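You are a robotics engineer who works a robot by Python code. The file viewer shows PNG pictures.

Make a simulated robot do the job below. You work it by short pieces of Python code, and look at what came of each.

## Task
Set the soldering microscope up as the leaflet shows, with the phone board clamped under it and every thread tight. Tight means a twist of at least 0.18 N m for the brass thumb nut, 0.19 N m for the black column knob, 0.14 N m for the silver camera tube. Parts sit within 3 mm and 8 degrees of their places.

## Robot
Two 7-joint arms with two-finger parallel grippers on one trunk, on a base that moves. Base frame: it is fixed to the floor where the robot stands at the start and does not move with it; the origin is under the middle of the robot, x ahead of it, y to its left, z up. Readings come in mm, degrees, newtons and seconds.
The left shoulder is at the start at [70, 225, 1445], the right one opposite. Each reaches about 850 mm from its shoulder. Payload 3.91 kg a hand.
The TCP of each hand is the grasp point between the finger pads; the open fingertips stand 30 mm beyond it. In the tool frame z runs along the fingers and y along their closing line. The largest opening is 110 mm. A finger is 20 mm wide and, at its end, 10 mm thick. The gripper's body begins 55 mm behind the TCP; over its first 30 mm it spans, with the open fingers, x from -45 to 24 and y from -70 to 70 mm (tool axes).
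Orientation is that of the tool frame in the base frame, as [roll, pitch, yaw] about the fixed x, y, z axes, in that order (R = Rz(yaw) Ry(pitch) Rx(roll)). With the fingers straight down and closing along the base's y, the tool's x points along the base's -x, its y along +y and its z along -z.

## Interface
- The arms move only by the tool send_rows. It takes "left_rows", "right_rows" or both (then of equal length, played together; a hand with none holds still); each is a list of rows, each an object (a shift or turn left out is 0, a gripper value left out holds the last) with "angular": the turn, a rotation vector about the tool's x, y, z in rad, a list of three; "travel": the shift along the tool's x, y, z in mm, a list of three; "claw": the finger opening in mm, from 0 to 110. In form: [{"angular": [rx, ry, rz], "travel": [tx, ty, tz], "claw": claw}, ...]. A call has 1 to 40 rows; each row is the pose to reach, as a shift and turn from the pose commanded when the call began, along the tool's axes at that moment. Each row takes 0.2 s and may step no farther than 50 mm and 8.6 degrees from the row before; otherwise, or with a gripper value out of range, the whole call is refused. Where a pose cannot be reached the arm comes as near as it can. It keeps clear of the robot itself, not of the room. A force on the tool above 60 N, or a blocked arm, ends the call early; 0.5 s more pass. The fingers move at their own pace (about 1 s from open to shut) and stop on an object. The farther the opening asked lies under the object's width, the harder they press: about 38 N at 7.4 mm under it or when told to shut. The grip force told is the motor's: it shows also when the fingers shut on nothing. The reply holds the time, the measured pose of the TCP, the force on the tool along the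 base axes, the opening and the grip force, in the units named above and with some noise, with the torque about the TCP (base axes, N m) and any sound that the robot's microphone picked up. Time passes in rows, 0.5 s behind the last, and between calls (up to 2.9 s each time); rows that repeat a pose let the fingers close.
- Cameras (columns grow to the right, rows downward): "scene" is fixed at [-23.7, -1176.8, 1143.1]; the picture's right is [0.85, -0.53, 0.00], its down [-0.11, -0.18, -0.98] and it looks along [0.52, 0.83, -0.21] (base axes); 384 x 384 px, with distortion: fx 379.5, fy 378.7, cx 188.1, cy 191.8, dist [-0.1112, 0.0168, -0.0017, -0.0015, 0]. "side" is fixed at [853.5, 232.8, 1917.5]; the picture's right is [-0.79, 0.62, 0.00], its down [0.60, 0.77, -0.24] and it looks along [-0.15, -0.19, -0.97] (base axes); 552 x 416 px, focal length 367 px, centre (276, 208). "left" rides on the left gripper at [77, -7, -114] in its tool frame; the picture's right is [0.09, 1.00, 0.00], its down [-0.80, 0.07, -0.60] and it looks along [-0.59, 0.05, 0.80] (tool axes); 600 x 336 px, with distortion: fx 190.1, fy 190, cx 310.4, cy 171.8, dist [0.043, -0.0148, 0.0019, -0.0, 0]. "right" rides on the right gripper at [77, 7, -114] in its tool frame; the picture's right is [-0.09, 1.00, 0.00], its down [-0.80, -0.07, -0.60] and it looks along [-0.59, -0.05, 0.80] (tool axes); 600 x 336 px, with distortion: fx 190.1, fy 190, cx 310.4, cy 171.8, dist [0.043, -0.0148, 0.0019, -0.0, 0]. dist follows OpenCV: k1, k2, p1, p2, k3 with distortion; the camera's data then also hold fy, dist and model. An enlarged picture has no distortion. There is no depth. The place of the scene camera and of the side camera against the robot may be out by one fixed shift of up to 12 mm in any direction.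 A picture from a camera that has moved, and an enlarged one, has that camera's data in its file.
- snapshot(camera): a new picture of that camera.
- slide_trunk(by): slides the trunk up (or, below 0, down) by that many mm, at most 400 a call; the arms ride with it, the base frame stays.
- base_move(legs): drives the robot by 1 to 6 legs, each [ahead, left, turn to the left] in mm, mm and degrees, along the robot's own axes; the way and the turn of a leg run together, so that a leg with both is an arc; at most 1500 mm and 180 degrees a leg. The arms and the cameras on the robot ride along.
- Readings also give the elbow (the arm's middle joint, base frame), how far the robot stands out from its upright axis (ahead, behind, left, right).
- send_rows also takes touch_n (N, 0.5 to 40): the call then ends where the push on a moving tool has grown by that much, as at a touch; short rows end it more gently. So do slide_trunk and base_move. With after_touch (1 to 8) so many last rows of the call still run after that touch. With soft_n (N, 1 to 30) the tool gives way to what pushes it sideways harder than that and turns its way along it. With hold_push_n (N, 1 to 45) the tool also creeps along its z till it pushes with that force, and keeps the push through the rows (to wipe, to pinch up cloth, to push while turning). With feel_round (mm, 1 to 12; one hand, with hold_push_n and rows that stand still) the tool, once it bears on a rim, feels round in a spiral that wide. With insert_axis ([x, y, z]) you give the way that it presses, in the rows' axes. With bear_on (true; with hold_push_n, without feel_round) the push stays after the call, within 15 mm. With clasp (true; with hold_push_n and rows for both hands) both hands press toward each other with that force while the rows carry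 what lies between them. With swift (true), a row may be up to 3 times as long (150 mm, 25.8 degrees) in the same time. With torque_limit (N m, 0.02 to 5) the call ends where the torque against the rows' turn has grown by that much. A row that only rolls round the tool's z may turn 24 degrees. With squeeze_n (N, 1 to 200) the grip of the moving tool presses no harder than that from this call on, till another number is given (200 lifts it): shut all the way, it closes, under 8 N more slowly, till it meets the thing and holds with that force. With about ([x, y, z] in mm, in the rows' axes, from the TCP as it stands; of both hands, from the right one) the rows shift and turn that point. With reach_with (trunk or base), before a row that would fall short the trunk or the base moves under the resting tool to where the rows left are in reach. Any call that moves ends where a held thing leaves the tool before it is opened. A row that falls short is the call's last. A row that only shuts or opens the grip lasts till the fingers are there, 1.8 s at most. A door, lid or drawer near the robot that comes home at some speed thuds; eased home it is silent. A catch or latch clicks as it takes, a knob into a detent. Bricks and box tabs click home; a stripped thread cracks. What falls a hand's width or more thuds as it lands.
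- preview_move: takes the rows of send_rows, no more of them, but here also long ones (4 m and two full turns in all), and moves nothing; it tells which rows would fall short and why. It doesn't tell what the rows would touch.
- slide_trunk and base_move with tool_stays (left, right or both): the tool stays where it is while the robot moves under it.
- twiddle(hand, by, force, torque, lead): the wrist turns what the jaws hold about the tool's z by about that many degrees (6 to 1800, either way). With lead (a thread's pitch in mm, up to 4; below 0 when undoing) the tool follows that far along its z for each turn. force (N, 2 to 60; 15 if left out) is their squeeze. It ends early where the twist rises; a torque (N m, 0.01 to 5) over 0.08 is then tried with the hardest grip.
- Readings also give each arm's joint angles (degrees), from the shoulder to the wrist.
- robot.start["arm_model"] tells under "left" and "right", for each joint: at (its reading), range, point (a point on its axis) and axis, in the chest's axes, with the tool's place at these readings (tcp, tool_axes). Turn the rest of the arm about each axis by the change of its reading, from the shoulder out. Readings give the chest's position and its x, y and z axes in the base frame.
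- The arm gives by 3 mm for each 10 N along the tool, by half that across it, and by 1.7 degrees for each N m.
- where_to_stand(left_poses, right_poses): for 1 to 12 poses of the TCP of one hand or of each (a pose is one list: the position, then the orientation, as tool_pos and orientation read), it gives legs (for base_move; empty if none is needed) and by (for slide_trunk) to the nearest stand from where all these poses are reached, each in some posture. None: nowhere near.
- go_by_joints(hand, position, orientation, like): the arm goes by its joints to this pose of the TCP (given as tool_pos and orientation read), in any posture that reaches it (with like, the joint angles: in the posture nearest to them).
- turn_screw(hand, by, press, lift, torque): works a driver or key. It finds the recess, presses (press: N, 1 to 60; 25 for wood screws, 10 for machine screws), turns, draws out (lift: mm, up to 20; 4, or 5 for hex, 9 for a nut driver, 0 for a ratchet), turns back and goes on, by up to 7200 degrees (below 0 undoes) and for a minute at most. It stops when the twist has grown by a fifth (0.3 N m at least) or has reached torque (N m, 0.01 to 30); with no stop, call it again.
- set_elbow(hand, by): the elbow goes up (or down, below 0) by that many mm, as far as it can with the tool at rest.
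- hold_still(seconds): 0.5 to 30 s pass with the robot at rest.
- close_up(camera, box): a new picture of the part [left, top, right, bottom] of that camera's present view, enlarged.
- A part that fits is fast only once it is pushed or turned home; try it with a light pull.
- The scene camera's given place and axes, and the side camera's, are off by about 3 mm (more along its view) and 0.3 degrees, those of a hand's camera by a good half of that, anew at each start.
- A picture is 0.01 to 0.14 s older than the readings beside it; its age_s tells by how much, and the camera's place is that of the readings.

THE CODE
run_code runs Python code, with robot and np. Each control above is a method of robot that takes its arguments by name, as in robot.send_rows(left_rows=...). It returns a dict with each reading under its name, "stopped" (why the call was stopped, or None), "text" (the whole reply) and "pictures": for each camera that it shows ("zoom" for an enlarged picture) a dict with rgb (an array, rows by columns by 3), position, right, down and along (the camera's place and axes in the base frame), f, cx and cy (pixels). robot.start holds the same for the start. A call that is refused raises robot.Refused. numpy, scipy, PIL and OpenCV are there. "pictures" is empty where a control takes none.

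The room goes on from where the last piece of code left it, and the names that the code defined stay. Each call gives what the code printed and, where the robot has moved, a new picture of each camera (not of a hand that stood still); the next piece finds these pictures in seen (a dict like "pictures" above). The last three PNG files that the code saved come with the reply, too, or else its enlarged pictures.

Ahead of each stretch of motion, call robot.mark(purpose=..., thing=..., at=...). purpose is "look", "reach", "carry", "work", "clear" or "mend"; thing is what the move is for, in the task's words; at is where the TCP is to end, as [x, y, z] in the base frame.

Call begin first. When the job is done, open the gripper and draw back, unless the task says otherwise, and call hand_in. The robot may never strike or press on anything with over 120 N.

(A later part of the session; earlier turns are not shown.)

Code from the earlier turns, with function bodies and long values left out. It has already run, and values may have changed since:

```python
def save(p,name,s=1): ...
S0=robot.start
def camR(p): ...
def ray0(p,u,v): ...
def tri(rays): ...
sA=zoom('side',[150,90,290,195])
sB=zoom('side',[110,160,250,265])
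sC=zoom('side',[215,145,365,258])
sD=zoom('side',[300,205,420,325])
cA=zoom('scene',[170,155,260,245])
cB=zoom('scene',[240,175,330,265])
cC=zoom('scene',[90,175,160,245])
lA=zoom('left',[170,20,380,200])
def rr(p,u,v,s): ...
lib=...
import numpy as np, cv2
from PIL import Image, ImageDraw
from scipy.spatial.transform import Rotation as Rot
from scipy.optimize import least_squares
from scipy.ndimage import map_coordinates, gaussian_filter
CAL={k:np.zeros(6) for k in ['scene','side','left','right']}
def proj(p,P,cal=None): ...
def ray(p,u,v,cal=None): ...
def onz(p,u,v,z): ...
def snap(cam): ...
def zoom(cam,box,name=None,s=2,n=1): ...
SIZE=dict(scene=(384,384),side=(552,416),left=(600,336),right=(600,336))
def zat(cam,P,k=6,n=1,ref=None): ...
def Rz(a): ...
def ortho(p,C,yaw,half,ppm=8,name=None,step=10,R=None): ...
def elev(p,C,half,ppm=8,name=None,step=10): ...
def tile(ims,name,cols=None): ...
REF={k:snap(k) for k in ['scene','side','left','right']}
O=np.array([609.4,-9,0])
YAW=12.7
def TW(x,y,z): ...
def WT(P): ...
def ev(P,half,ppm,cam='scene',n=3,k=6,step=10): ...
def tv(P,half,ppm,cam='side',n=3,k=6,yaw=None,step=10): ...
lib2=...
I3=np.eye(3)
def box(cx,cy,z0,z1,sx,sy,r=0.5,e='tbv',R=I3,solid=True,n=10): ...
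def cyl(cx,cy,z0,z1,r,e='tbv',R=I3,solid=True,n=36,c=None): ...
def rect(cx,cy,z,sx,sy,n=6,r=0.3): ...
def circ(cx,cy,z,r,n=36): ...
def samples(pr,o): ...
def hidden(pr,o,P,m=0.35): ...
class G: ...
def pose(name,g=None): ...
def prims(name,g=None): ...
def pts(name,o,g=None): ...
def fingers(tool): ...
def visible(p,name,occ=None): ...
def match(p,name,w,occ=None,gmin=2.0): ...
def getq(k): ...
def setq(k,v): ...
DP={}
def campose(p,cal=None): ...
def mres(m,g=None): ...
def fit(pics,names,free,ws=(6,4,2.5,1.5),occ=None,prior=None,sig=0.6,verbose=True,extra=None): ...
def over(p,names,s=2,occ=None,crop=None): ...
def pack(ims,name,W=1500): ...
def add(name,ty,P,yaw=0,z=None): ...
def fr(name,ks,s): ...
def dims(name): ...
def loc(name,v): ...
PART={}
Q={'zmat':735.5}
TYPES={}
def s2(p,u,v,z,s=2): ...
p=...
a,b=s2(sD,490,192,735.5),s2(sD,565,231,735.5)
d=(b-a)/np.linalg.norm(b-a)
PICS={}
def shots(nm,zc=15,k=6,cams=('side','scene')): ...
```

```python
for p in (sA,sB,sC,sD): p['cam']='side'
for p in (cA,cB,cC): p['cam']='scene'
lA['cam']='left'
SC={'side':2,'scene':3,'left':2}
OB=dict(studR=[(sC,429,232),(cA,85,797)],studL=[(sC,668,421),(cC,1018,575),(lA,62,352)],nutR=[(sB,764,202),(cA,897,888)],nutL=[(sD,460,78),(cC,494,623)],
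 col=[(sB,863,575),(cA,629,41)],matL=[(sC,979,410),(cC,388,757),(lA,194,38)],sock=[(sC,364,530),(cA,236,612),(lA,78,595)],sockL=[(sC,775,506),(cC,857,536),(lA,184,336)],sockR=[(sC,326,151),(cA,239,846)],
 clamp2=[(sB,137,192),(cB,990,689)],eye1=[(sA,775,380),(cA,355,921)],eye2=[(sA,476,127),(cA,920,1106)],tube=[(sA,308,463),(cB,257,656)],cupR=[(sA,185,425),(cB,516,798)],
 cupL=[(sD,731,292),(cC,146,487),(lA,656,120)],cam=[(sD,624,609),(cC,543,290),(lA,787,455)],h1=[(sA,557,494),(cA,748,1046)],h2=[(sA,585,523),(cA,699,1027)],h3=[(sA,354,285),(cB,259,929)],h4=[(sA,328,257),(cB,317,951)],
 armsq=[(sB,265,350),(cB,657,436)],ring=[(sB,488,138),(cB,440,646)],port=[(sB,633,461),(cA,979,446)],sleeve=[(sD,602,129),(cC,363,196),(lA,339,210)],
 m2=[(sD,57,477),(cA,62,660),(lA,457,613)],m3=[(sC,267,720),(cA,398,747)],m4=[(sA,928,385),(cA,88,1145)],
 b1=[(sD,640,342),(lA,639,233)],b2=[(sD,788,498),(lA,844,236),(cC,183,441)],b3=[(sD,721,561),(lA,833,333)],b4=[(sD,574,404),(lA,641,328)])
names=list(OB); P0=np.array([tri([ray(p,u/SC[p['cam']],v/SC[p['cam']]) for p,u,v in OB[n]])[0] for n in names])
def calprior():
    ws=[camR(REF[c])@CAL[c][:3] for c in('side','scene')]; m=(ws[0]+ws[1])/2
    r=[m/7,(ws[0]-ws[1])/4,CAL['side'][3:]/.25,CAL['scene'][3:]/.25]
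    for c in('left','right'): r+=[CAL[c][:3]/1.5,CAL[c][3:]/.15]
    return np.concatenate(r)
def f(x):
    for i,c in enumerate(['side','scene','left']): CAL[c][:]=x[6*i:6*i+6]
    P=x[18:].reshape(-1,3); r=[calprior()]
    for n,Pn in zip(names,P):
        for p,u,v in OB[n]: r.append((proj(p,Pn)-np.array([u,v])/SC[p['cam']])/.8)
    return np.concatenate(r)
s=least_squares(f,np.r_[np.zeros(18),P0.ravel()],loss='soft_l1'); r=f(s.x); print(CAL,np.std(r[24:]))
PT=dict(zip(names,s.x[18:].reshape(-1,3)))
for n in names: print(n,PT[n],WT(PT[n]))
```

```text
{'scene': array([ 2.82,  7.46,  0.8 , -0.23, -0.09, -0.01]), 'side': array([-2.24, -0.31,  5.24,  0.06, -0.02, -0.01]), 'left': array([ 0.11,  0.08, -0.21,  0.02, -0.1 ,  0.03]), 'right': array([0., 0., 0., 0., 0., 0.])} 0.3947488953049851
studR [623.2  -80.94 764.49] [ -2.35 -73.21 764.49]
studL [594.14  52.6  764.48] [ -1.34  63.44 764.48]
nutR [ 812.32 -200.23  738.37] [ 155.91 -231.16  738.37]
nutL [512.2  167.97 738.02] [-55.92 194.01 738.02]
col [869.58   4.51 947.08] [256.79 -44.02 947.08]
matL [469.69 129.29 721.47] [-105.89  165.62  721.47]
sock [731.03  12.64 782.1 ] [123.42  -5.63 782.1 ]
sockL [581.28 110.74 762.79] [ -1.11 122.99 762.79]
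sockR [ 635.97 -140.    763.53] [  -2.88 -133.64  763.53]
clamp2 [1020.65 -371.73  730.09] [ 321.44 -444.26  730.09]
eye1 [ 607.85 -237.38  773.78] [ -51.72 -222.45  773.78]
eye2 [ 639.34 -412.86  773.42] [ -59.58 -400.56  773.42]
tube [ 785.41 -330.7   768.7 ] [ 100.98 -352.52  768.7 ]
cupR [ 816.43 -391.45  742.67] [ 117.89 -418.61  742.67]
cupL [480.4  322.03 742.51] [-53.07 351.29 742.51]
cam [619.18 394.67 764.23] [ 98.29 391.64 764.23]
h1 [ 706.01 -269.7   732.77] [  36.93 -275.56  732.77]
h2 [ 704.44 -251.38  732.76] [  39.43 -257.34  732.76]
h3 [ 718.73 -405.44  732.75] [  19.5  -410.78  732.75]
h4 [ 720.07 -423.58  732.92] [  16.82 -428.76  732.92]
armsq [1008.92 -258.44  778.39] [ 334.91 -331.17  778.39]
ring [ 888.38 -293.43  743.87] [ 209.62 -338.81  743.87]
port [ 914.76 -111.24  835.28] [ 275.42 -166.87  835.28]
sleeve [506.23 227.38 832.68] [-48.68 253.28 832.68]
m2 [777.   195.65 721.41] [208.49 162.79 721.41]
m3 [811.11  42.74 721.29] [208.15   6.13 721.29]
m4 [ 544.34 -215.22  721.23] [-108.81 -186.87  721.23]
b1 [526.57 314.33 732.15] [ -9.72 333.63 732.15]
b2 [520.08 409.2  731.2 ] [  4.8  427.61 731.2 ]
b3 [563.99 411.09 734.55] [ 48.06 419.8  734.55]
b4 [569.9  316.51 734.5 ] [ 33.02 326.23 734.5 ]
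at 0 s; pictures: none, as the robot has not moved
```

```python
Q['zmat']=721.5
for n in['eye1','eye2','tube','cupR','cupL','nutR','nutL','cam','sleeve','clamp2']: Q[n+'.x'],Q[n+'.y']=PT[n][:2]
Q['Sleeve.h']=111;Q['Holder.h']=11;Q['Clamp.h']=8;Q['Nut.h2']=16.5;Q['Cup.h2']=21
Q['holder.x'],Q['holder.y']=((PT['h1']+PT['h3'])/2)[:2]
P=onz(sA,686/2,310/2,729.5);Q['clamp1.x'],Q['clamp1.y']=P[:2]
P=onz(sD,364/2,333/2,740);Q['knob.x'],Q['knob.y']=P[:2]
TYPES['Base']=lambda g:[box(g('cx',38),0,-g('t',16),0,g('w',236),g('l',296),12,'t',n=16)]+[box(0,s*g('sp',128),0,g('sh',26),g('ss',24),g('ss'),1.5) for s in(1,-1)]+[rect(0,s*g('sp'),g('sh')-1,g('si',13),g('si'),4) for s in(1,-1)]+[box(g('cc',125),0,0,g('ch',45),g('cs',54),g('cs'),2),rect(g('cc'),0,g('ch')-1.5,g('ci',30),g('ci'))]+[cyl(0,s*g('p',68),0,g('ph',27),g('pr',3),'v',n=12) for s in(1,-1)]+[cyl(0,s*(g('p')+g('dp',18)),0,g('qh',17),g('qr',2.5),'v',n=12) for s in(1,-1)]
add('base','Base',(PT['studR']+PT['studL'])/2,12.4,737)
TYPES['Col']=lambda g:[box(0,0,g('z0',30),g('h',212),g('s',29),g('s'),1,'tv',n=14),cyl(0,0,g('h'),g('h2',226),g('r',4),'v')]
TYPES['ColSt']=lambda g:[box(0,0,0,g('h',33),g('s',47),g('s'),2)]
add('col','Col',PT['col'],12.4,721.5);add('colst','ColSt',PT['col'],12.4)
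Rx90=Rot.from_euler('x',90,degrees=True).as_matrix()
TYPES['Arm']=lambda g:[box(0,0,0,g('h',57),g('s',54),g('s'),2),rect(0,0,g('h')-1.5,g('si',30),g('si')),cyl(-g('L',125),0,0,g('rh',22),g('ro',45),n=60),circ(-g('L'),0,g('rh')-1.5,g('ri',33.3),48),box(-g('bx',56),0,g('bz',20),g('bh',32),g('bl',58),g('bw',44),1,'tv')]+[cyl(0,0,0,g('kl',16),g('kr',19),R=Rx90,c=np.array([0,s*g('ky',37),g('kz',29)])) for s in(1,-1)]
d=PT['armsq']-PT['ring']; add('arm','Arm',PT['armsq'],np.degrees(np.arctan2(d[1],d[0])))
def tubeR(g): return Rot.from_euler('y',-g('tilt',25),degrees=True).as_matrix()
def Head(g):
    R=tubeR(g); a=R[:,2]
    out=[cyl(0,0,0,g('h1',52),g('r1',33),'bv',n=48),box(g('x2',0),0,g('h1'),g('h2',82),g('l2',70),g('w2',66),4,'bv'),box(g('x3',-3),0,g('h2'),g('h3',103),g('l3',66),g('w3',95),9,'tb'),cyl(g('px',16),0,g('h3'),g('h4',113.5),g('pr',17),'tv'),circ(g('px'),0,g('h4'),g('pi',13))]
    for s in(1,-1):
        top=np.array([g('ex',-39),s*g('ey',29.5),g('ez',133)])
        out+=[cyl(0,0,0,30,g('er',18.2),'tv',R=R,c=top-15*a),cyl(0,0,0,0,g('ei',15.7),'t',R=R,c=top,solid=False)]
    return out
TYPES['Head']=Head
hy=YAW-90-11.3; add('head','Head',PT['port']-16*Rz(hy)[:,0],hy)
TYPES['LampSt']=lambda g:[box(0,0,0,g('h',25),g('s',24),g('s'),2)]
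def Lamp(g):
    R=Rot.from_euler('y',g('tilt',135),degrees=True).as_matrix();c=np.array([g('hx',55),0,g('hz',48)])
    return [box(0,0,0,g('h',24),g('s',19),g('s'),1,'tv'),cyl(0,0,g('h'),g('h2',55),g('r',4),'v'),cyl(0,0,0,g('hl',18),g('hr',13),'tv',R=R,c=c)]
TYPES['Lamp']=Lamp
for n,(u,v),(u2,v2) in[('1',(347,585),(952,452)),('2',(548,755),(701,384))]:
    P=tri([ray(sD,u/2,v/2),ray(cC,u2/3,v2/3)])[0];print(P); add('lst'+n,'LampSt',P,12.4); add('lamp'+n,'Lamp',P,12.4-90,746.5)
TYPES['Board']=lambda g:[box(0,0,-1.5,0,g('w',44),g('l',95),1,'t',n=14),box(g('sx',3),g('sy',12),0,g('sh',3),g('sw',28),g('sl',28),.5,'t'),box(g('cx',-6),g('cy',-19),0,g('ch',2),g('cw',15),g('cw'),.3,'t',n=5)]
c=(PT['b1']+PT['b2']+PT['b3']+PT['b4'])/4; d=PT['b2']+PT['b3']-PT['b1']-PT['b4']; add('board','Board',c,np.degrees(np.arctan2(d[1],d[0]))-90,733)
for nm,zc in dict(col=130,colst=15,arm=25,head=70,lamp1=25,lamp2=25,board=0).items(): shots(nm,zc,k=dict(col=4.5,arm=5).get(nm,6))
for n in'12':
    for p in PICS['lamp'+n]: p['only'].append('lst'+n)
PICS['base']=[dict(zat(c,loc('base',v),n=3,ref=REF[c]),only=['base']) for c in('side','scene') for v in([0,95,10],[0,-95,10],[125,0,20])]
for nm in ['base','col','colst','arm','head','lamp1','lamp2','lst1','lst2','board']: prims(nm)
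pack([over(p,p['only'],1.3,crop=12) for nm in ['col','arm','head','lamp1','board','base'] for p in PICS[nm]],'a.png')
```

```text
[704.24 314.8  723.76]
[680.39 427.87 723.25]
at 0 s; pictures: a.png
```

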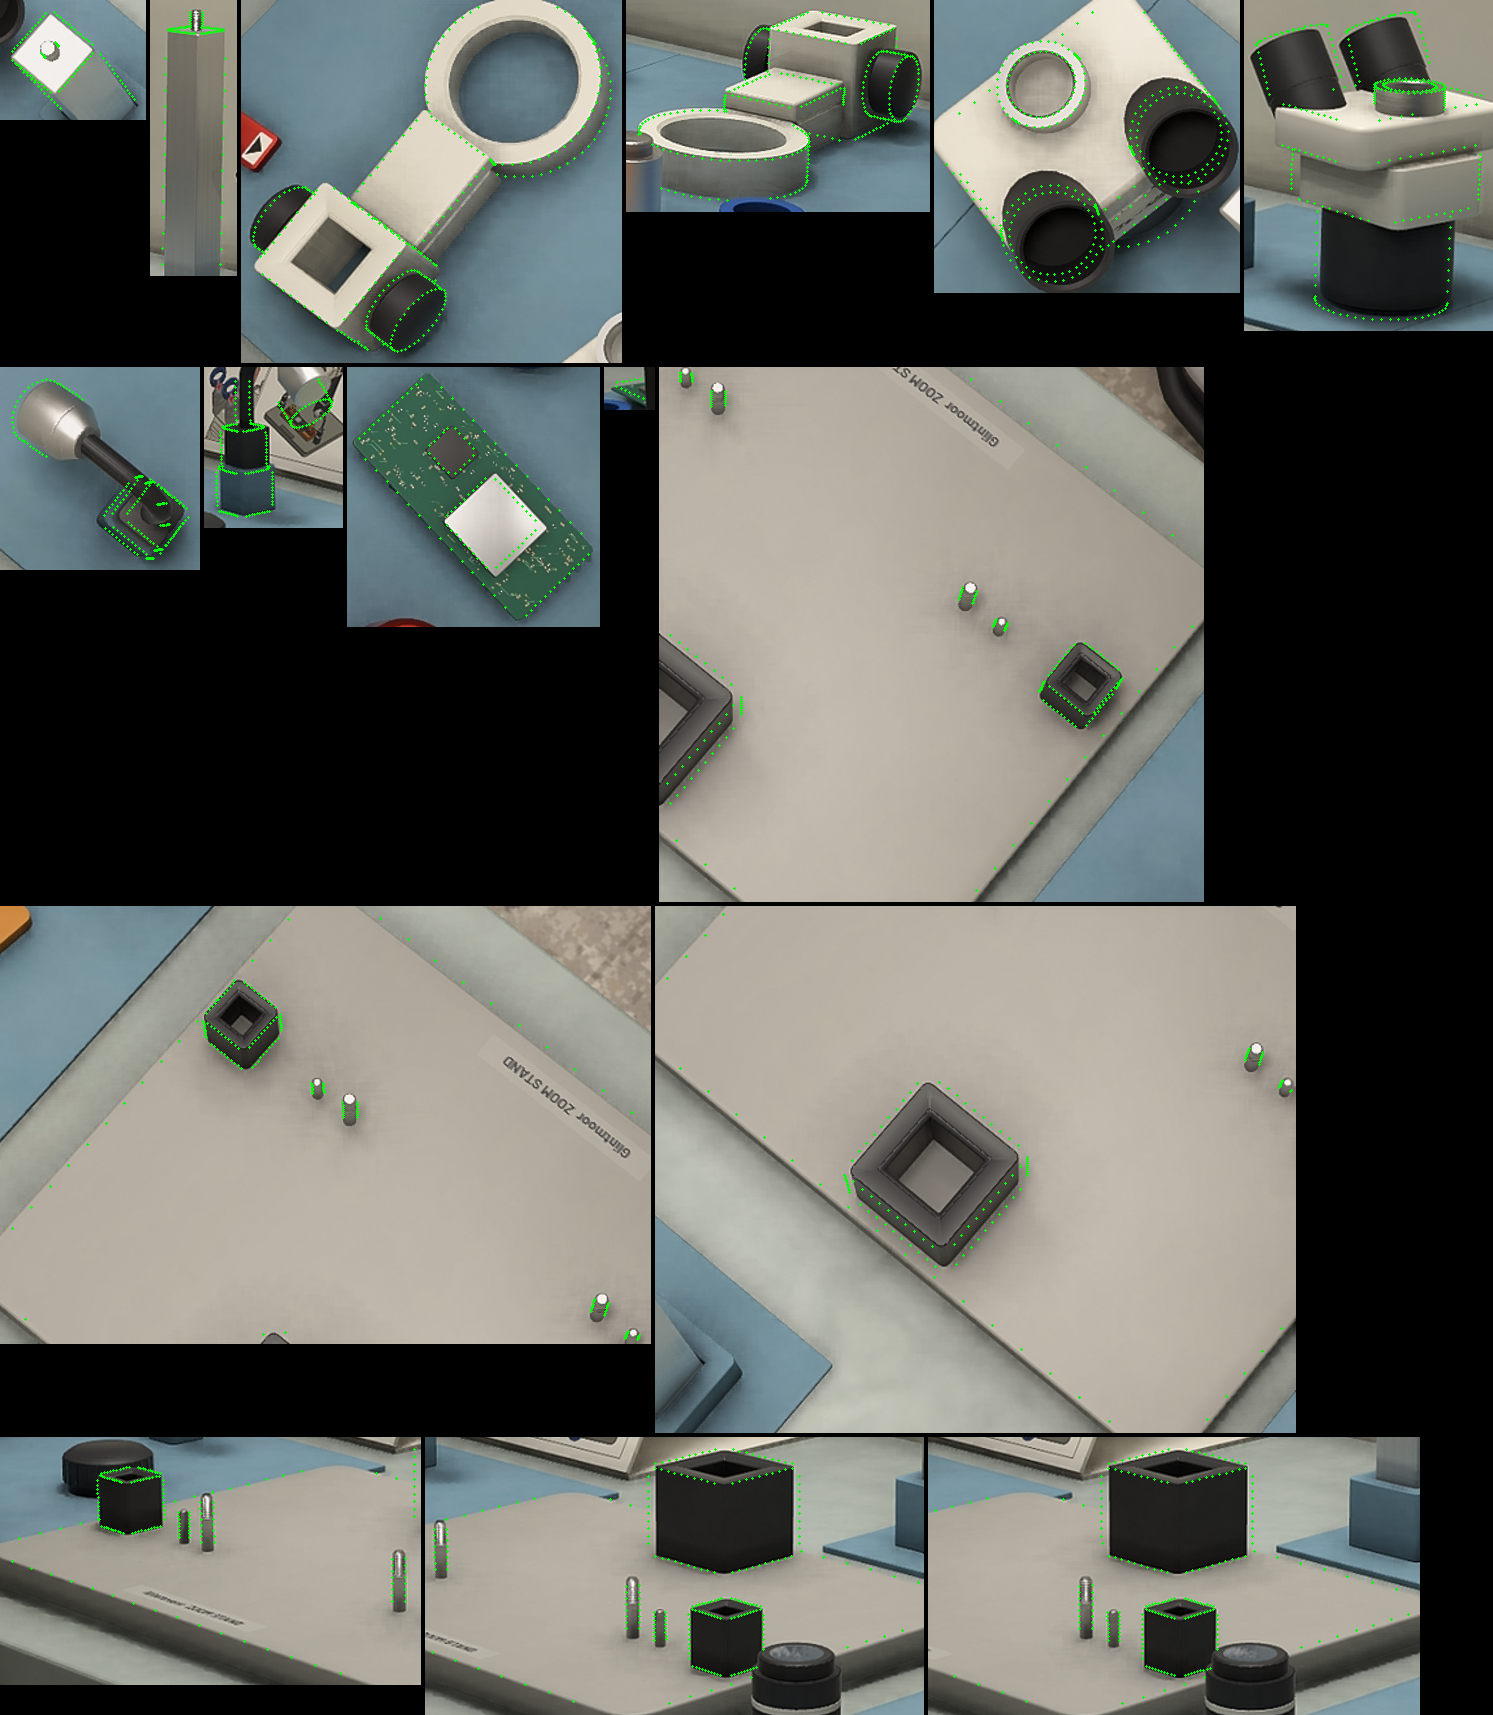

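```python
def visible(p,name,occ=None):
    o,R=campose(p); ps=prims(name); s=[samples(pr,o) for pr in ps]
    P=np.vstack([a for a,b in s]);T=np.vstack([b for a,b in s])
    Pv=np.vstack([a+(0 if pr['solid'] else 2.2)*pr['R'][:,2] for (a,b),pr in zip(s,ps)])
    uv=proj(p,P); H,W=p['rgb'].shape[:2]
    ok=((P-o)@R[:,2]>20)&(uv[:,0]>4)&(uv[:,0]<W-4)&(uv[:,1]>4)&(uv[:,1]<H-4)
    if not ok.any(): return P,T,uv,ok
    sol=[pr for nm in (PART if occ is None else occ) for pr in prims(nm) if pr['solid']]
    for tl in p.get('tools',[]): sol+=fingers(tl)
    for pr in sol: ok&=~hidden(pr,o,Pv)
    return P,T,uv,ok
def toolof(r,h): return (np.array(r[h+'_tool_pos'],float),Rot.from_euler('xyz',r[h+'_orientation'],degrees=True).as_matrix(),r[h+'_grip_width'])
LAST=S0
Q.update({'Base.cs':50,'Base.ch':44,'Base.w':230,'Base.l':300,'Base.cx':40,'Head.r1':32,'Head.ez':130,'Head.px':18,'Head.ex':-37,'Head.h3':102,'Lamp.hx':52,'Lamp.hz':52})
Q['head.x'],Q['head.y']=(PT['port']-18*Rz(hy)[:,0])[:2]
def hshot(cam,P,only,k=4,grp=None,n=3):
    p=zat(cam,P,k=k,n=n); p.update(only=list(only),tools=[toolof(LAST,cam)],grp=grp)
    if grp and grp not in DP: DP[grp]=np.zeros(6)
    return p
for nm in['sleeve','cupL','board','cam','lamp1','lamp2']: PICS[nm].append(hshot('left',loc(nm,[0,0,50 if nm=='sleeve' else 10]),PICS[nm][0]['only']))
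PICS['base']+= [hshot('left',loc('base',v),['base']) for v in([0,100,10],[125,0,20],[0,-100,10])]
for nm in['sleeve','cupL','board','cam','nutL']: PICS[nm].append(hshot('right',loc(nm,[0,0,50 if nm=='sleeve' else 10]),[nm],k=5))
def fitpart(nms,dsig=2,ws=(5,3,2,1.5),z=False):
    free={}
    for nm in nms:
        free.update(fr(nm,'x y',4))
        if PART[nm] not in('Eye','Tube','Cup','Nut','Cam','Knob'): free.update(fr(nm,'yaw',3))
        if nm in('base','board'): free.update(fr(nm,'z',3))
        if dsig: free.update({k:dsig for k in dims(nm)})
    pics=[p for nm in nms for p in PICS.get(nm,[])]
    return fit(pics,nms,free,ws)
for g in[['base'],['eye1','eye2'],['tube'],['cupR','cupL'],['nutR','nutL'],['cam'],['knob'],['sleeve'],['holder'],['clamp1','clamp2'],['col'],['colst'],['arm'],['head'],['lamp1','lamp2','lst1','lst2'],['board']]: fitpart(g)
pack([over(p,p['only'],1.3,crop=10) for nm in PICS if nm not in('base',) for p in PICS[nm]],'a.png')
```

```text
base.x=609.20(0.03) base.y=-13.67(0.04) base.yaw=12.18(0.02) base.z=736.14(0.06) Base.cx=39.92(0.13) Base.t=16.00(2.00) Base.w=235.70(0.25) Base.l=299.91(0.20) Base.sp=128.40(0.06) Base.sh=26.46(0.08) Base.ss=23.05(0.07) Base.si=12.26(0.19) Base.cc=125.06(0.08) Base.ch=45.52(0.10) Base.cs=49.32(0.10) Base.ci=28.00(0.23) Base.p=68.29(0.08) Base.ph=27.00(2.00) Base.pr=2.96(0.05) Base.dp=17.97(0.11) Base.qh=17.00(2.00) Base.qr=2.40(0.05)
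  res: side/base:229,0.34 side/base:179,0.25 side/base:156,0.35 scene/base:173,0.64 scene/base:273,0.28 scene/base:256,0.22 left/base:136,0.40 left/base:64,0.84 left/base:170,0.39
eye1.x=607.72(0.08) eye1.y=-237.20(0.10) Eye.h1=23.23(0.13) Eye.r1=14.87(0.24) Eye.h2=45.77(0.13) Eye.r2=17.76(0.06) Eye.h3=51.80(0.09) Eye.r3=15.34(0.06) Eye.h4=53.31(0.11) Eye.r4=12.21(0.15) eye2.x=639.50(0.08) eye2.y=-412.71(0.09)
  res: side/eye1:149,0.39 scene/eye1:157,0.43 side/eye2:136,0.31 scene/eye2:148,0.34
tube.x=786.06(0.08) tube.y=-329.88(0.10) Tube.h1=10.09(0.21) Tube.r1=11.83(0.24) Tube.h2=39.82(0.17) Tube.r2=15.67(0.09) Tube.h3=47.81(0.15) Tube.r3=10.90(0.09)
  res: side/tube:115,0.26 scene/tube:126,0.37
cupR.x=816.84(0.08) cupR.y=-391.90(0.09) Cup.h1=10.44(0.17) Cup.r1=18.67(0.10) Cup.h2=20.95(0.08) Cup.r2=20.51(0.05) Cup.r3=14.02(0.07) cupL.x=479.83(0.07) cupL.y=321.91(0.07)
  res: side/cupR:124,0.25 scene/cupR:142,0.45 side/cupL:119,0.31 scene/cupL:139,0.57 left/cupL:51,0.70 right/cupL:26,0.69
nutR.x=812.43(0.10) nutR.y=-200.08(0.11) Nut.h1=5.72(0.16) Nut.r1=8.14(0.20) Nut.h2=15.99(0.10) Nut.r2=12.64(0.06) Nut.r3=3.55(0.11) nutL.x=512.43(0.10) nutL.y=168.08(0.10)
  res: side/nutR:88,0.27 scene/nutR:109,0.68 side/nutL:83,0.18 scene/nutL:115,0.43 right/nutL:23,1.22
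cam.x=618.68(0.11) cam.y=394.96(0.10) Cam.h1=9.97(0.27) Cam.r1=15.55(0.23) Cam.h2=41.00(2.00) Cam.r2=20.22(0.11) Cam.h3=44.15(0.21) Cam.r3=17.94(0.10)
  res: side/cam:71,0.56 scene/cam:73,0.44 left/cam:63,1.10 right/cam:21,1.01
knob.x=625.37(0.13) knob.y=232.56(0.12) Knob.h1=6.08(0.43) Knob.r1=21.33(0.33) Knob.h2=19.71(0.21) Knob.r2=24.18(0.09)
  res: side/knob:69,0.31 scene/knob:66,0.30
sleeve.x=507.20(0.07) sleeve.y=227.58(0.06) sleeve.yaw=24.33(0.27) Sleeve.h=112.20(0.09) Sleeve.s=41.52(0.10) Sleeve.si=29.70(0.19)
  res: side/sleeve:104,0.58 scene/sleeve:87,0.74 left/sleeve:75,0.81 right/sleeve:36,0.60
holder.x=712.29(0.07) holder.y=-337.60(0.09) holder.yaw=5.27(0.05) Holder.l=196.40(0.27) Holder.gap=68.71(0.46) Holder.h=11.04(0.06) Holder.w=58.03(0.18) Holder.p=68.25(0.16) Holder.a=6.79(0.23) Holder.dp=18.09(0.23) Holder.b=5.76(0.23)
  res: side/holder:174,0.09 scene/holder:145,0.23
clamp1.x=609.07(0.08) clamp1.y=-306.29(0.15) clamp1.yaw=-1.94(0.27) Clamp.cy=0.84(0.16) Clamp.h=7.97(0.07) Clamp.w=21.93(0.14) Clamp.l=53.34(0.18) Clamp.a=6.75(0.26) Clamp.b=5.79(0.27) Clamp.ly=21.98(0.21) Clamp.lw=16.38(0.31) Clamp.ll=8.53(0.33) clamp2.x=1021.06(0.09) clamp2.y=-371.52(0.15) clamp2.yaw=17.97(0.26)
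  res: side/clamp1:120,0.18 scene/clamp1:103,0.19 side/clamp2:130,0.14 scene/clamp2:111,0.51
col.x=869.84(0.10) col.y=4.74(0.14) col.yaw=12.71(0.77) Col.z0=30.00(2.00) Col.h=210.77(0.19) Col.s=26.77(0.18) Col.h2=226.00(2.00) Col.r=3.83(0.16)
  res: side/col:97,0.35 scene/col:91,0.52
colst.x=870.33(0.10) colst.y=5.11(0.15) colst.yaw=12.04(0.37) ColSt.h=36.24(0.19) ColSt.s=47.51(0.17)
  res: side/colst:70,0.17 scene/colst:69,0.34
arm.x=1008.96(0.07) arm.y=-258.24(0.08) arm.yaw=16.18(0.06) Arm.h=57.30(0.13) Arm.s=54.35(0.18) Arm.si=28.22(0.31) Arm.L=125.31(0.14) Arm.rh=23.15(0.11) Arm.ro=45.08(0.09) Arm.ri=33.25(0.11) Arm.bx=56.59(0.15) Arm.bz=20.00(2.00) Arm.bh=34.29(0.17) Arm.bl=58.55(0.25) Arm.bw=43.79(0.31) Arm.kl=14.10(0.22) Arm.kr=18.73(0.09) Arm.ky=39.18(0.11) Arm.kz=31.52(0.14)
  res: side/arm:389,0.20 scene/arm:356,0.37
head.x=914.53(0.06) head.y=-93.92(0.35) head.yaw=-88.50(0.11) Head.tilt=24.93(0.76) Head.h1=51.46(0.45) Head.r1=30.08(0.27) Head.x2=1.20(0.63) Head.h2=80.23(0.26) Head.l2=70.91(0.92) Head.w2=66.87(1.75) Head.x3=-4.14(0.63) Head.h3=100.88(0.30) Head.l3=67.67(1.07) Head.w3=95.90(0.23) Head.px=17.36(0.36) Head.h4=113.51(0.12) Head.pr=17.00(0.08) Head.pi=13.27(0.10) Head.ex=-39.96(0.38) Head.ey=28.91(0.09) Head.ez=130.64(0.21) Head.er=18.38(0.09) Head.ei=15.23(0.16)
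  res: side/head:235,0.21 scene/head:242,0.35
lamp1.x=705.64(0.11) lamp1.y=312.57(0.09) lamp1.yaw=-78.72(0.19) Lamp.tilt=134.81(1.41) Lamp.hx=51.21(0.66) Lamp.hz=52.42(0.68) Lamp.h=24.96(0.17) Lamp.s=18.95(0.11) Lamp.h2=55.00(2.00) Lamp.r=4.28(0.12) Lamp.hl=17.57(1.79) Lamp.hr=12.03(0.09) lamp2.x=681.14(0.11) lamp2.y=425.19(0.12) lamp2.yaw=-78.65(0.18) lst1.x=705.87(0.13) lst1.y=312.89(0.10) lst1.yaw=12.80(0.91) LampSt.h=27.63(0.17) LampSt.s=23.23(0.12) lst2.x=681.19(0.12) lst2.y=426.99(0.13) lst2.yaw=13.68(0.90)
  res: side/lamp1:91,0.40 side/lst1:55,0.35 scene/lamp1:104,0.61 scene/lst1:63,0.56 left/lamp1:49,0.61 left/lst1:54,0.33 side/lamp2:91,0.28 side/lst2:47,0.42 scene/lamp2:99,0.63 scene/lst2:63,0.33 left/lamp2:46,1.27 left/lst2:54,0.64
board.x=545.52(0.08) board.y=362.17(0.11) board.yaw=3.21(0.16) board.z=734.26(0.24) Board.w=43.66(0.16) Board.l=95.54(0.22) Board.sx=2.00(0.13) Board.sy=14.21(0.15) Board.sh=2.56(0.38) Board.sw=29.61(0.18) Board.sl=29.52(0.19) Board.cx=-6.01(0.16) Board.cy=-17.35(0.18) Board.ch=2.11(0.48) Board.cw=15.56(0.19)
  res: side/board:116,0.19 scene/board:7,1.37 left/board:116,0.15 right/board:24,0.88
at 0 s; pictures: a.png
```

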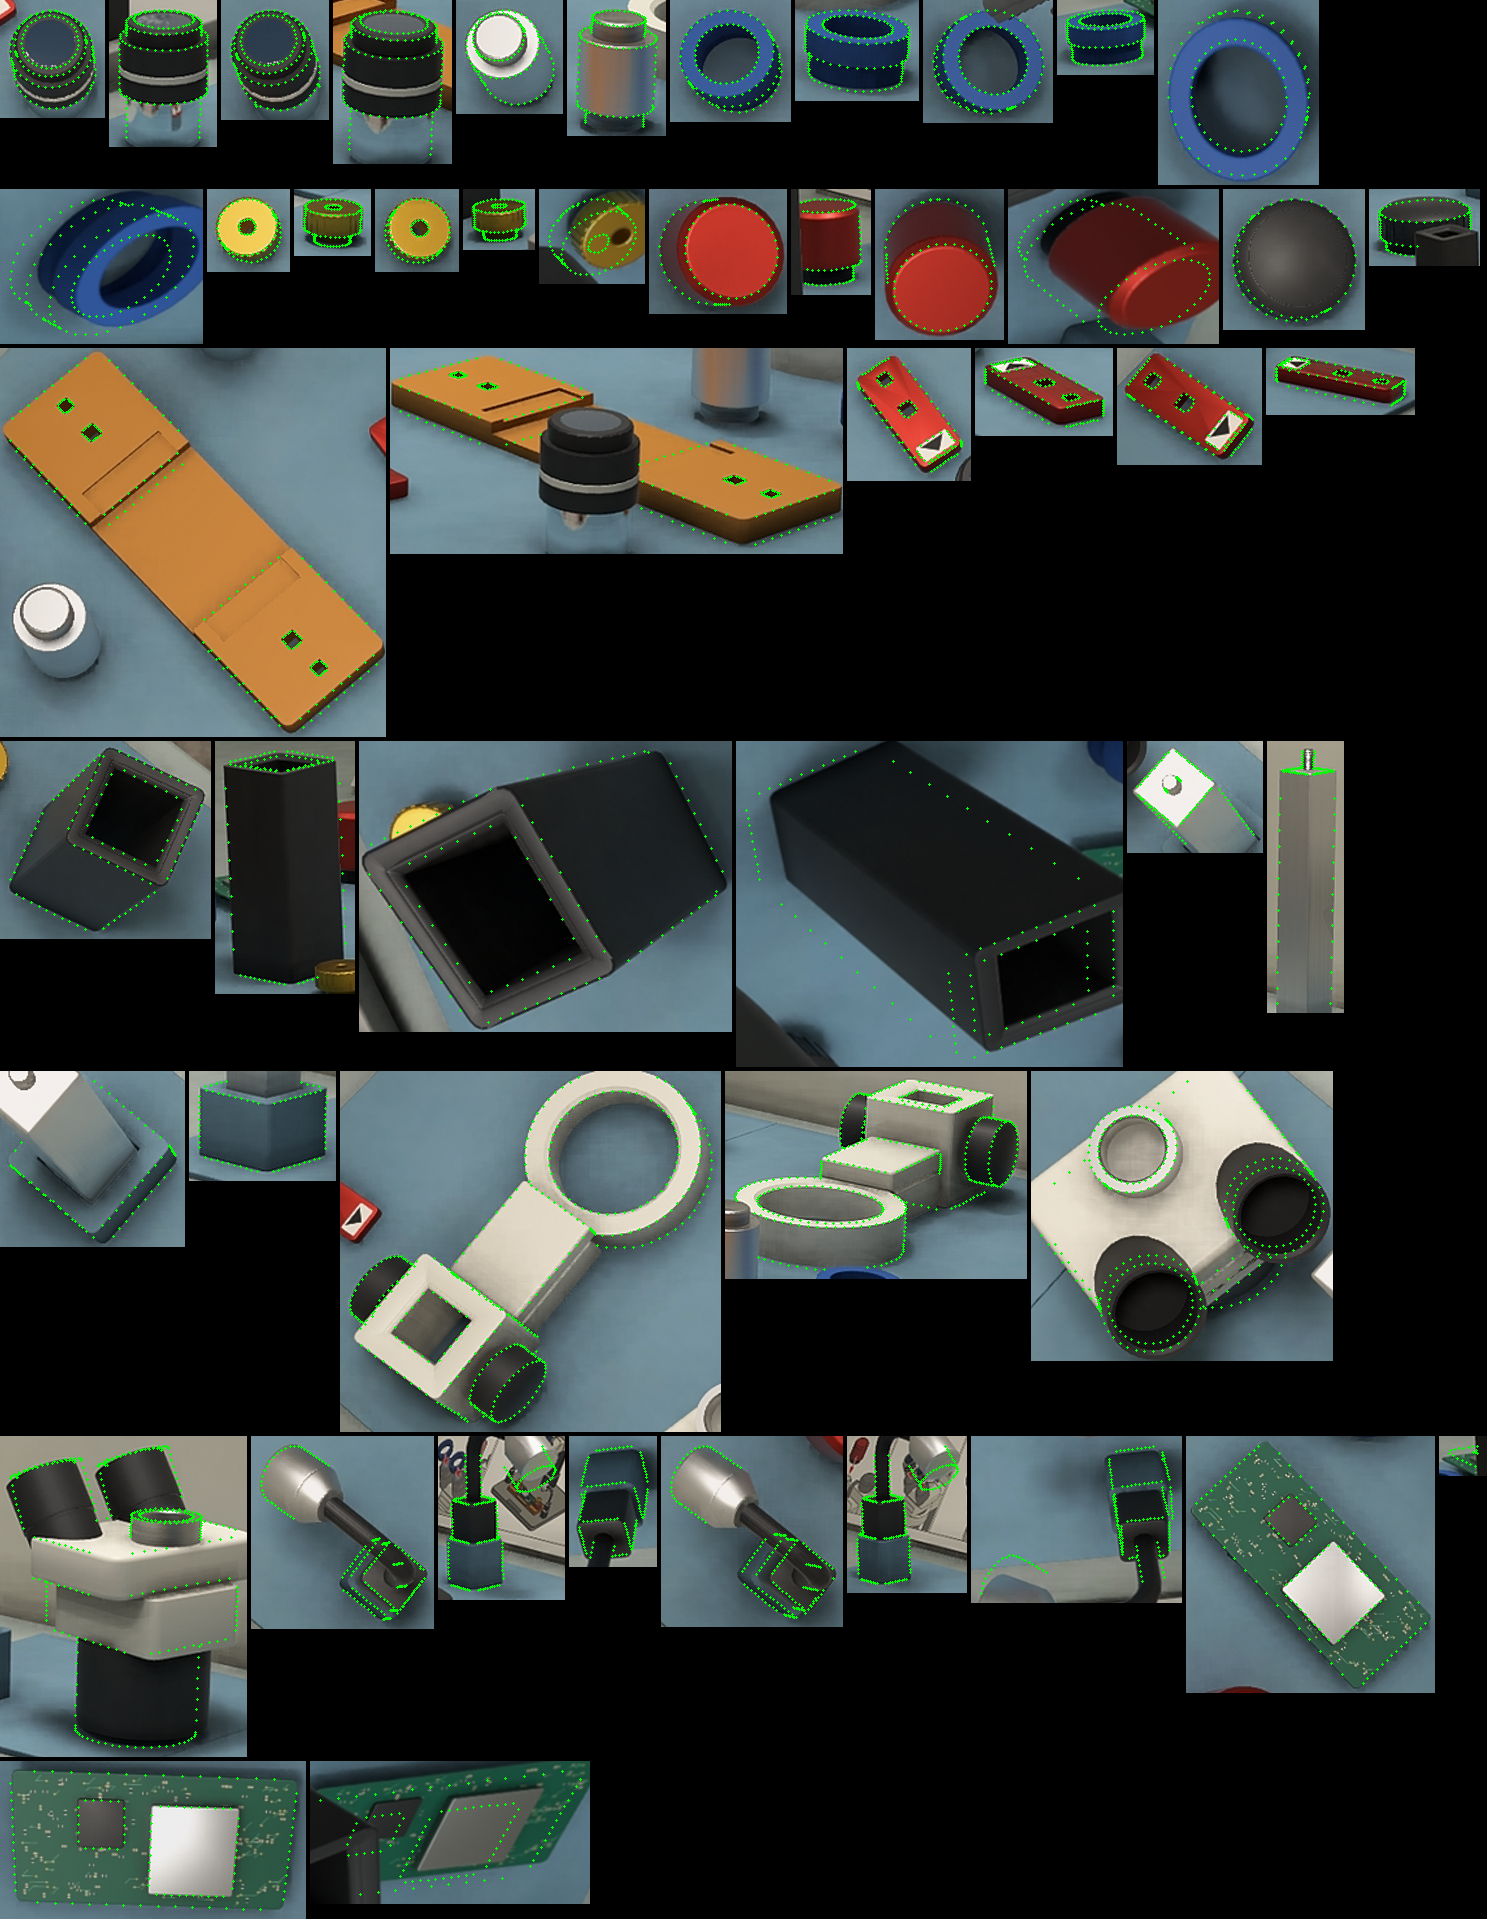

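```python
SC['right']=1
for n,nm,zt,dl in[('nutL','nutL',16,(21,-7)),('cupL','cupL',21,(22,-3)),('cam','cam',44,(26,-4))]:
    p=PICS[nm][-1]; u,v=proj(p,loc(nm,[0,0,zt]))+np.array(dl)/1.3; OB[n].append((p,u,v))
names=list(OB); Pold=np.array([PT[n] for n in names])
def f(x):
    for i,c in enumerate(['side','scene','left','right']): CAL[c][:]=x[6*i:6*i+6]
    P=x[24:].reshape(-1,3); r=[calprior()]
    for n,Pn in zip(names,P):
        for p,u,v in OB[n]: r.append((proj(p,Pn)-np.array([u,v])/SC[p['cam']])/.8)
    return np.concatenate(r)
s=least_squares(f,np.r_[np.concatenate([CAL[c] for c in['side','scene','left','right']]),Pold.ravel()]); r=f(s.x); print(CAL,np.std(r[24:]))
Pn=s.x[24:].reshape(-1,3); print((Pn-Pold)[::4]); PT=dict(zip(names,Pn))
def shiftall(Pa,Pb):
    A=np.linalg.lstsq(np.c_[Pa[:,:2],np.ones(len(Pa))],Pb-Pa,rcond=None)[0]
    for nm in PART:
        d=np.array([Q[nm+'.x'],Q[nm+'.y'],1])@A; Q[nm+'.x']+=d[0];Q[nm+'.y']+=d[1]
        if nm+'.z' in Q: Q[nm+'.z']+=d[2]
    Q['zmat']+=(Pb-Pa)[:,2].mean()
shiftall(Pold,Pn)
PICS['base']+=[hshot('right',loc('base',v),['base'],k=5) for v in([0,60,10],[0,-80,10])]
def globalfit(nms,pics,ws=(4,2.5,1.5),dsig=1,extra_free={}):
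    free={'zmat':5}
    for nm in nms:
        free.update(fr(nm,'x y',3))
        if PART[nm] not in('Eye','Tube','Cup','Nut','Cam','Knob'): free.update(fr(nm,'yaw',2))
        if nm in('base','board'): free.update(fr(nm,'z',3))
        if dsig: free.update({k:dsig for k in dims(nm)})
    free.update({'@%s.%d'%(c,i):100 for c in CAL for i in range(6)}); free.update(extra_free)
    return fit(pics,nms,free,ws,extra=calprior,verbose=False)
import time;t=time.time()
ms=globalfit(list(PART),[p for nm in PICS for p in PICS[nm]]); print(time.time()-t)
print(CAL,Q['zmat']); print(' '.join('%s/%s:%.2f'%(m['p']['cam'][:2],m['name'],np.median(abs(m['r']))) for m in ms))
for nm in PART: print(nm,pose(nm)[0],round(Q[nm+'.yaw'],2))
print({k:round(v,1) for k,v in Q.items() if k[0].isupper() and k[-2:] not in('rx','ry')})
pack([over(p,p['only'],1,crop=10) for nm in PICS for p in PICS[nm] if p['cam'] in('left','right')],'a.png')
```

```text
{'scene': array([ 1.24,  9.96,  4.89, -0.1 , -0.13, -0.03]), 'side': array([ 0.26,  1.58,  6.93,  0.1 , -0.01, -0.06]), 'left': array([ 1.43, -0.3 , -0.84,  0.03, -0.03,  0.05]), 'right': array([-1.32,  0.69,  0.63,  0.04, -0.25,  0.04])} 0.4679317863071886
[[-1.22  2.7   0.45]
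 [-1.66  2.93  0.49]
 [-1.22  2.79  0.37]
 [-1.39  3.26  0.24]
 [-1.3   3.06  0.35]
 [-1.86  3.48  0.58]
 [-1.7   2.24  1.32]
 [-1.23  1.54  1.31]]
39.62057566642761
{'scene': array([ 0.71,  7.54,  4.61, -0.18, -0.1 ,  0.03]), 'side': array([-2.2 ,  2.53,  5.31,  0.15,  0.09, -0.01]), 'left': array([ 3.05, -0.62, -2.13,  0.1 , -0.09, -0.06]), 'right': array([-2.83,  1.66,  0.33,  0.02, -0.17,  0.03])} 723.5193721159329
si/eye1:0.29 sc/eye1:0.40 si/eye2:0.33 sc/eye2:0.38 si/tube:0.17 sc/tube:0.34 si/cupR:0.24 sc/cupR:0.16 si/cupL:0.30 sc/cupL:0.18 le/cupL:0.51 ri/cupL:0.19 si/nutR:0.59 sc/nutR:0.48 si/nutL:0.42 sc/nutL:0.40 ri/nutL:0.46 si/cam:0.19 sc/cam:0.25 le/cam:0.29 ri/cam:0.31 si/knob:0.29 sc/knob:0.24 si/holder:0.08 sc/holder:0.24 si/clamp1:0.11 sc/clamp1:0.20 si/clamp2:0.18 sc/clamp2:0.22 si/sleeve:0.49 sc/sleeve:0.33 le/sleeve:0.42 ri/sleeve:0.53 si/col:0.41 sc/col:0.53 si/colst:0.22 sc/colst:0.27 si/arm:0.17 sc/arm:0.28 si/head:0.19 sc/head:0.31 si/lamp1:0.32 si/lst1:0.42 sc/lamp1:0.38 sc/lst1:0.22 le/lamp1:0.54 le/lst1:0.18 si/lamp2:0.27 si/lst2:0.50 sc/lamp2:0.56 sc/lst2:0.79 le/lamp2:0.60 le/lst2:1.23 si/board:0.11 sc/board:0.92 le/board:0.09 ri/board:0.27 si/base:0.29 si/base:0.32 si/base:0.44 sc/base:0.26 sc/base:0.25 sc/base:0.22 le/base:0.28 le/base:0.24 le/base:0.20 ri/base:0.07 ri/base:0.08
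eye1 [ 606.64 -234.32  723.52] 0.0
eye2 [ 638.2  -409.75  723.52] 0.0
tube [ 784.7  -326.8   723.52] 0.0
cupR [ 815.26 -388.85  723.52] 0.0
cupL [479.   324.25 723.52] 0.0
nutR [ 810.94 -197.28  723.52] 0.0
nutL [511.35 170.36 723.52] 0.0
cam [617.31 397.25 723.52] 0.0
knob [624.41 234.82 723.52] 0.0
holder [ 710.93 -334.64  723.52] 5.23
clamp1 [ 607.88 -303.5   723.52] -1.98
clamp2 [1019.21 -368.31  723.52] 17.99
sleeve [505.74 230.01 723.52] 25.6
base [607.66 -11.5  737.36] 12.25
col [868.89   7.31 722.43] 12.97
colst [868.86   7.6  723.52] 11.95
arm [1007.25 -255.29  723.52] 16.18
head [913.2  -91.72 723.52] -88.46
lst1 [704.6  315.39 723.52] 11.71
lamp1 [704.56 314.84 747.8 ] -78.56
lst2 [679.91 429.46 723.52] 14.47
lamp2 [680.08 427.39 747.98] -78.41
board [543.84 364.74 732.69] 3.25
{'Eye.h1': 22.2, 'Eye.r1': 14.9, 'Eye.h2': 44.9, 'Eye.r2': 17.7, 'Eye.h3': 50.7, 'Eye.r3': 15.3, 'Eye.h4': 52.1, 'Eye.r4': 13.3, 'Tube.h1': 9.0, 'Tube.r1': 11.8, 'Tube.h2': 39.4, 'Tube.r2': 15.6, 'Tube.h3': 46.7, 'Tube.r3': 10.9, 'Cup.h1': 9.6, 'Cup.r1': 18.9, 'Cup.h2': 20.0, 'Cup.r2': 20.4, 'Cup.r3': 14.0, 'Nut.h1': 5.1, 'Nut.r1': 8.1, 'Nut.h2': 15.2, 'Nut.r2': 12.9, 'Nut.r3': 3.4, 'Cam.h1': 9.4, 'Cam.r1': 16.7, 'Cam.h2': 41.0, 'Cam.r2': 20.6, 'Cam.h3': 43.1, 'Cam.r3': 17.8, 'Knob.h1': 5.7, 'Knob.r1': 21.4, 'Knob.h2': 19.2, 'Knob.r2': 24.2, 'Holder.l': 196.2, 'Holder.gap': 68.7, 'Holder.h': 10.0, 'Holder.w': 58.0, 'Holder.p': 68.2, 'Holder.a': 6.8, 'Holder.dp': 18.1, 'Holder.b': 5.8, 'Clamp.cy': 1.1, 'Clamp.h': 7.0, 'Clamp.w': 21.8, 'Clamp.l': 53.6, 'Clamp.a': 6.8, 'Clamp.b': 5.8, 'Clamp.ly': 22.0, 'Clamp.lw': 16.4, 'Clamp.ll': 8.5, 'Sleeve.h': 110.4, 'Sleeve.s': 41.4, 'Sleeve.si': 29.2, 'Base.cx': 40.2, 'Base.t': 16.0, 'Base.w': 236.0, 'Base.l': 300.2, 'Base.sp': 128.3, 'Base.sh': 26.5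, 'Base.ss': 23.3, 'Base.si': 12.7, 'Base.cc': 125.3, 'Base.ch': 45.5, 'Base.cs': 49.4, 'Base.ci': 28.0, 'Base.p': 68.3, 'Base.ph': 27.0, 'Base.pr': 2.9, 'Base.dp': 18.0, 'Base.qh': 17.0, 'Base.qr': 2.4, 'Col.z0': 30.0, 'Col.h': 210.6, 'Col.s': 26.8, 'Col.h2': 226.0, 'Col.r': 3.8, 'ColSt.h': 35.5, 'ColSt.s': 47.6, 'Arm.h': 56.2, 'Arm.s': 54.3, 'Arm.si': 28.1, 'Arm.L': 125.2, 'Arm.rh': 22.1, 'Arm.ro': 45.0, 'Arm.ri': 33.2, 'Arm.bx': 56.5, 'Arm.bz': 20.0, 'Arm.bh': 33.3, 'Arm.bl': 58.5, 'Arm.bw': 43.7, 'Arm.kl': 14.0, 'Arm.kr': 18.7, 'Arm.ky': 39.2, 'Arm.kz': 30.4, 'Head.tilt': 25.1, 'Head.h1': 50.5, 'Head.r1': 30.4, 'Head.x2': 0.7, 'Head.h2': 79.2, 'Head.l2': 70.8, 'Head.w2': 66.8, 'Head.x3': -4.4, 'Head.h3': 99.8, 'Head.l3': 68.1, 'Head.w3': 95.8, 'Head.px': 16.8, 'Head.h4': 112.4, 'Head.pr': 17.0, 'Head.pi': 13.2, 'Head.ex': -40.5, 'Head.ey': 28.8, 'Head.ez': 129.5, 'Head.er': 18.3, 'Head.ei': 15.1, 'Lamp.tilt': 134.9, 'Lamp.hx': 51.4, 'Lamp.hz': 52.4, 'Lamp.h': 24.5, 'Lamp.s': 19.2, 'Lamp.h2': 55.0, 'Lamp.r': 4.3, 'Lamp.hl': 17.6, 'Lamp.hr': 12.0, 'LampSt.h': 26.8, 'LampSt.s': 23.6, 'Board.w': 43.9, 'Board.l': 96.0, 'Board.sx': 2.0, 'Board.sy': 14.3, 'Board.sh': 2.8, 'Board.sw': 29.7, 'Board.sl': 29.7, 'Board.cx': -6.0, 'Board.cy': -17.4, 'Board.ch': 2.3, 'Board.cw': 15.6}
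at 0 s; pictures: a.png
```

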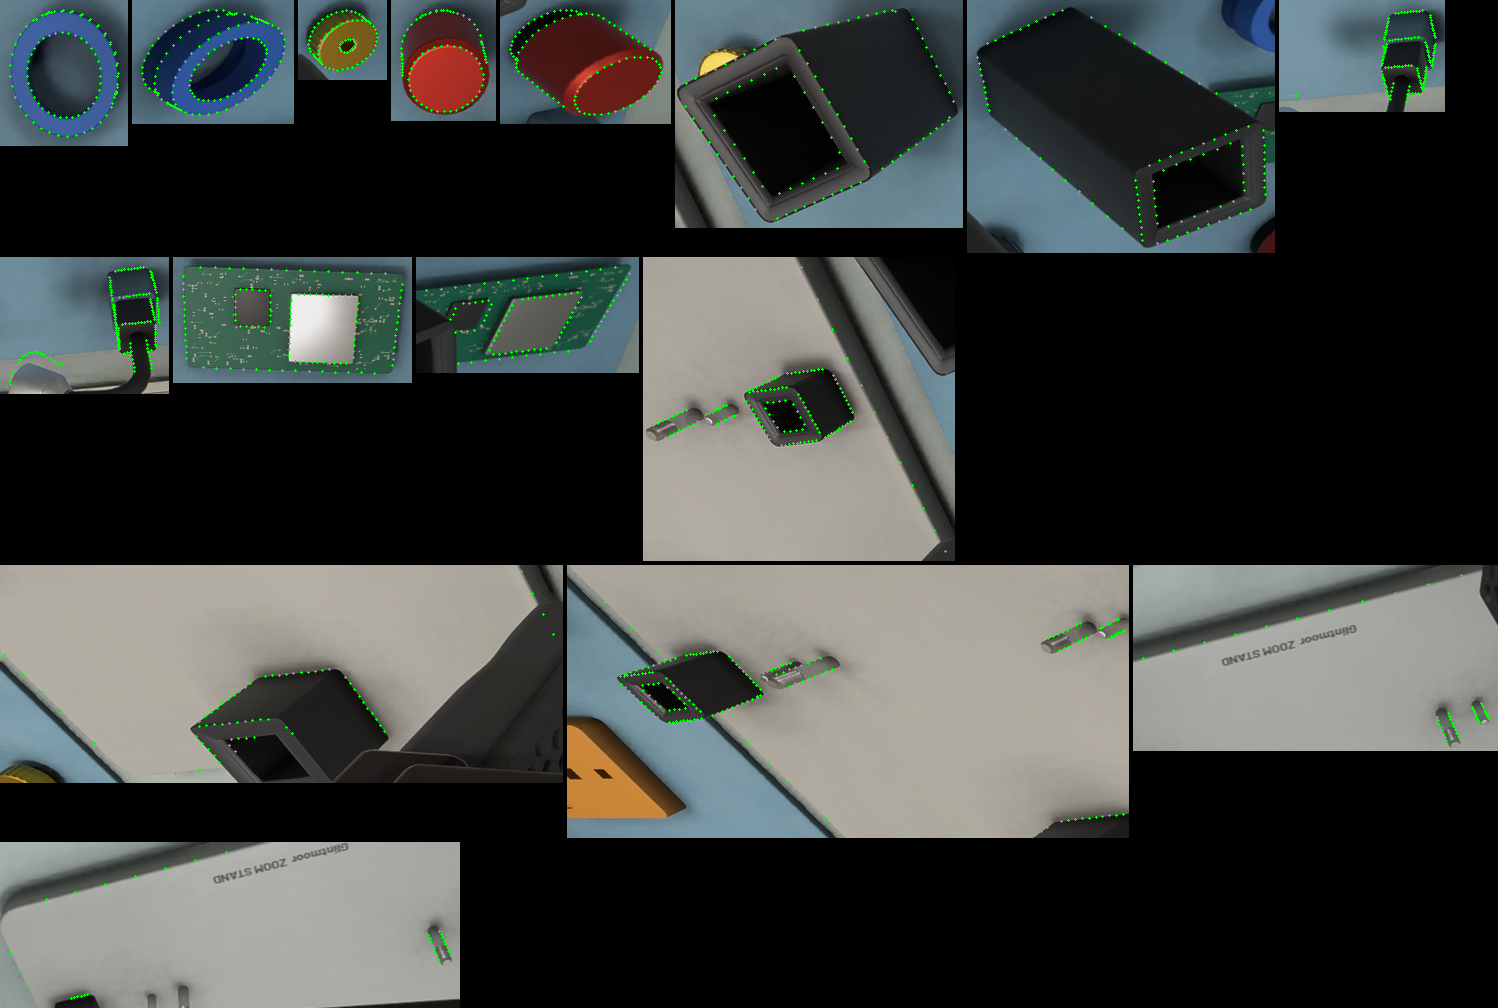

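```python
for h in('left','right'):
    t,R,w=toolof(S0,h)
    ps=[snap(h) for i in range(5)]
    print(h,np.std([p['position'] for p in ps],0),np.std([p['along'] for p in ps],0)*57.3)
    print(R.T@(ps[0]['position']-t)); print(np.array2string(R.T@camR(ps[0]),precision=4))
    r=robot.snapshot(camera=h); print([k for k in r])
ims=[]
for h in('left','right'):
    t,R,w=toolof(S0,h)
    for s in(-1,1):
        p=zat(h,t+R@np.array([0,s*55,8]),k=4,n=3)
        im=Image.fromarray(p['rgb']).resize((750,420),Image.BICUBIC); d=ImageDraw.Draw(im)
        for x in(-10,0,10):
            for z in(-20,-10,0,10,20,30):
                u,v=proj(p,t+R@np.array([x,s*55,z]))*1.25; d.ellipse([u-2,v-2,u+2,v+2],fill=(0,255,0))
        ims.append(im)
tile(ims,'a.png',2)
```

```text
left [0. 0. 0.] [0. 0. 0.]
[  76.8    -8.1  -113.02]
[[ 0.0891 -0.7993 -0.5943]
 [ 0.996   0.0699  0.0553]
 [-0.0027 -0.5969  0.8023]]
['stopped', 'text', 'taken', 'pictures']
right [0. 0. 0.] [0. 0. 0.]
[  78.71    7.36 -114.63]
[[-0.085  -0.7995 -0.5946]
 [ 0.9964 -0.0673 -0.052 ]
 [ 0.0015 -0.5969  0.8023]]
['stopped', 'text', 'taken', 'pictures']
at 0 s; pictures: a.png
```

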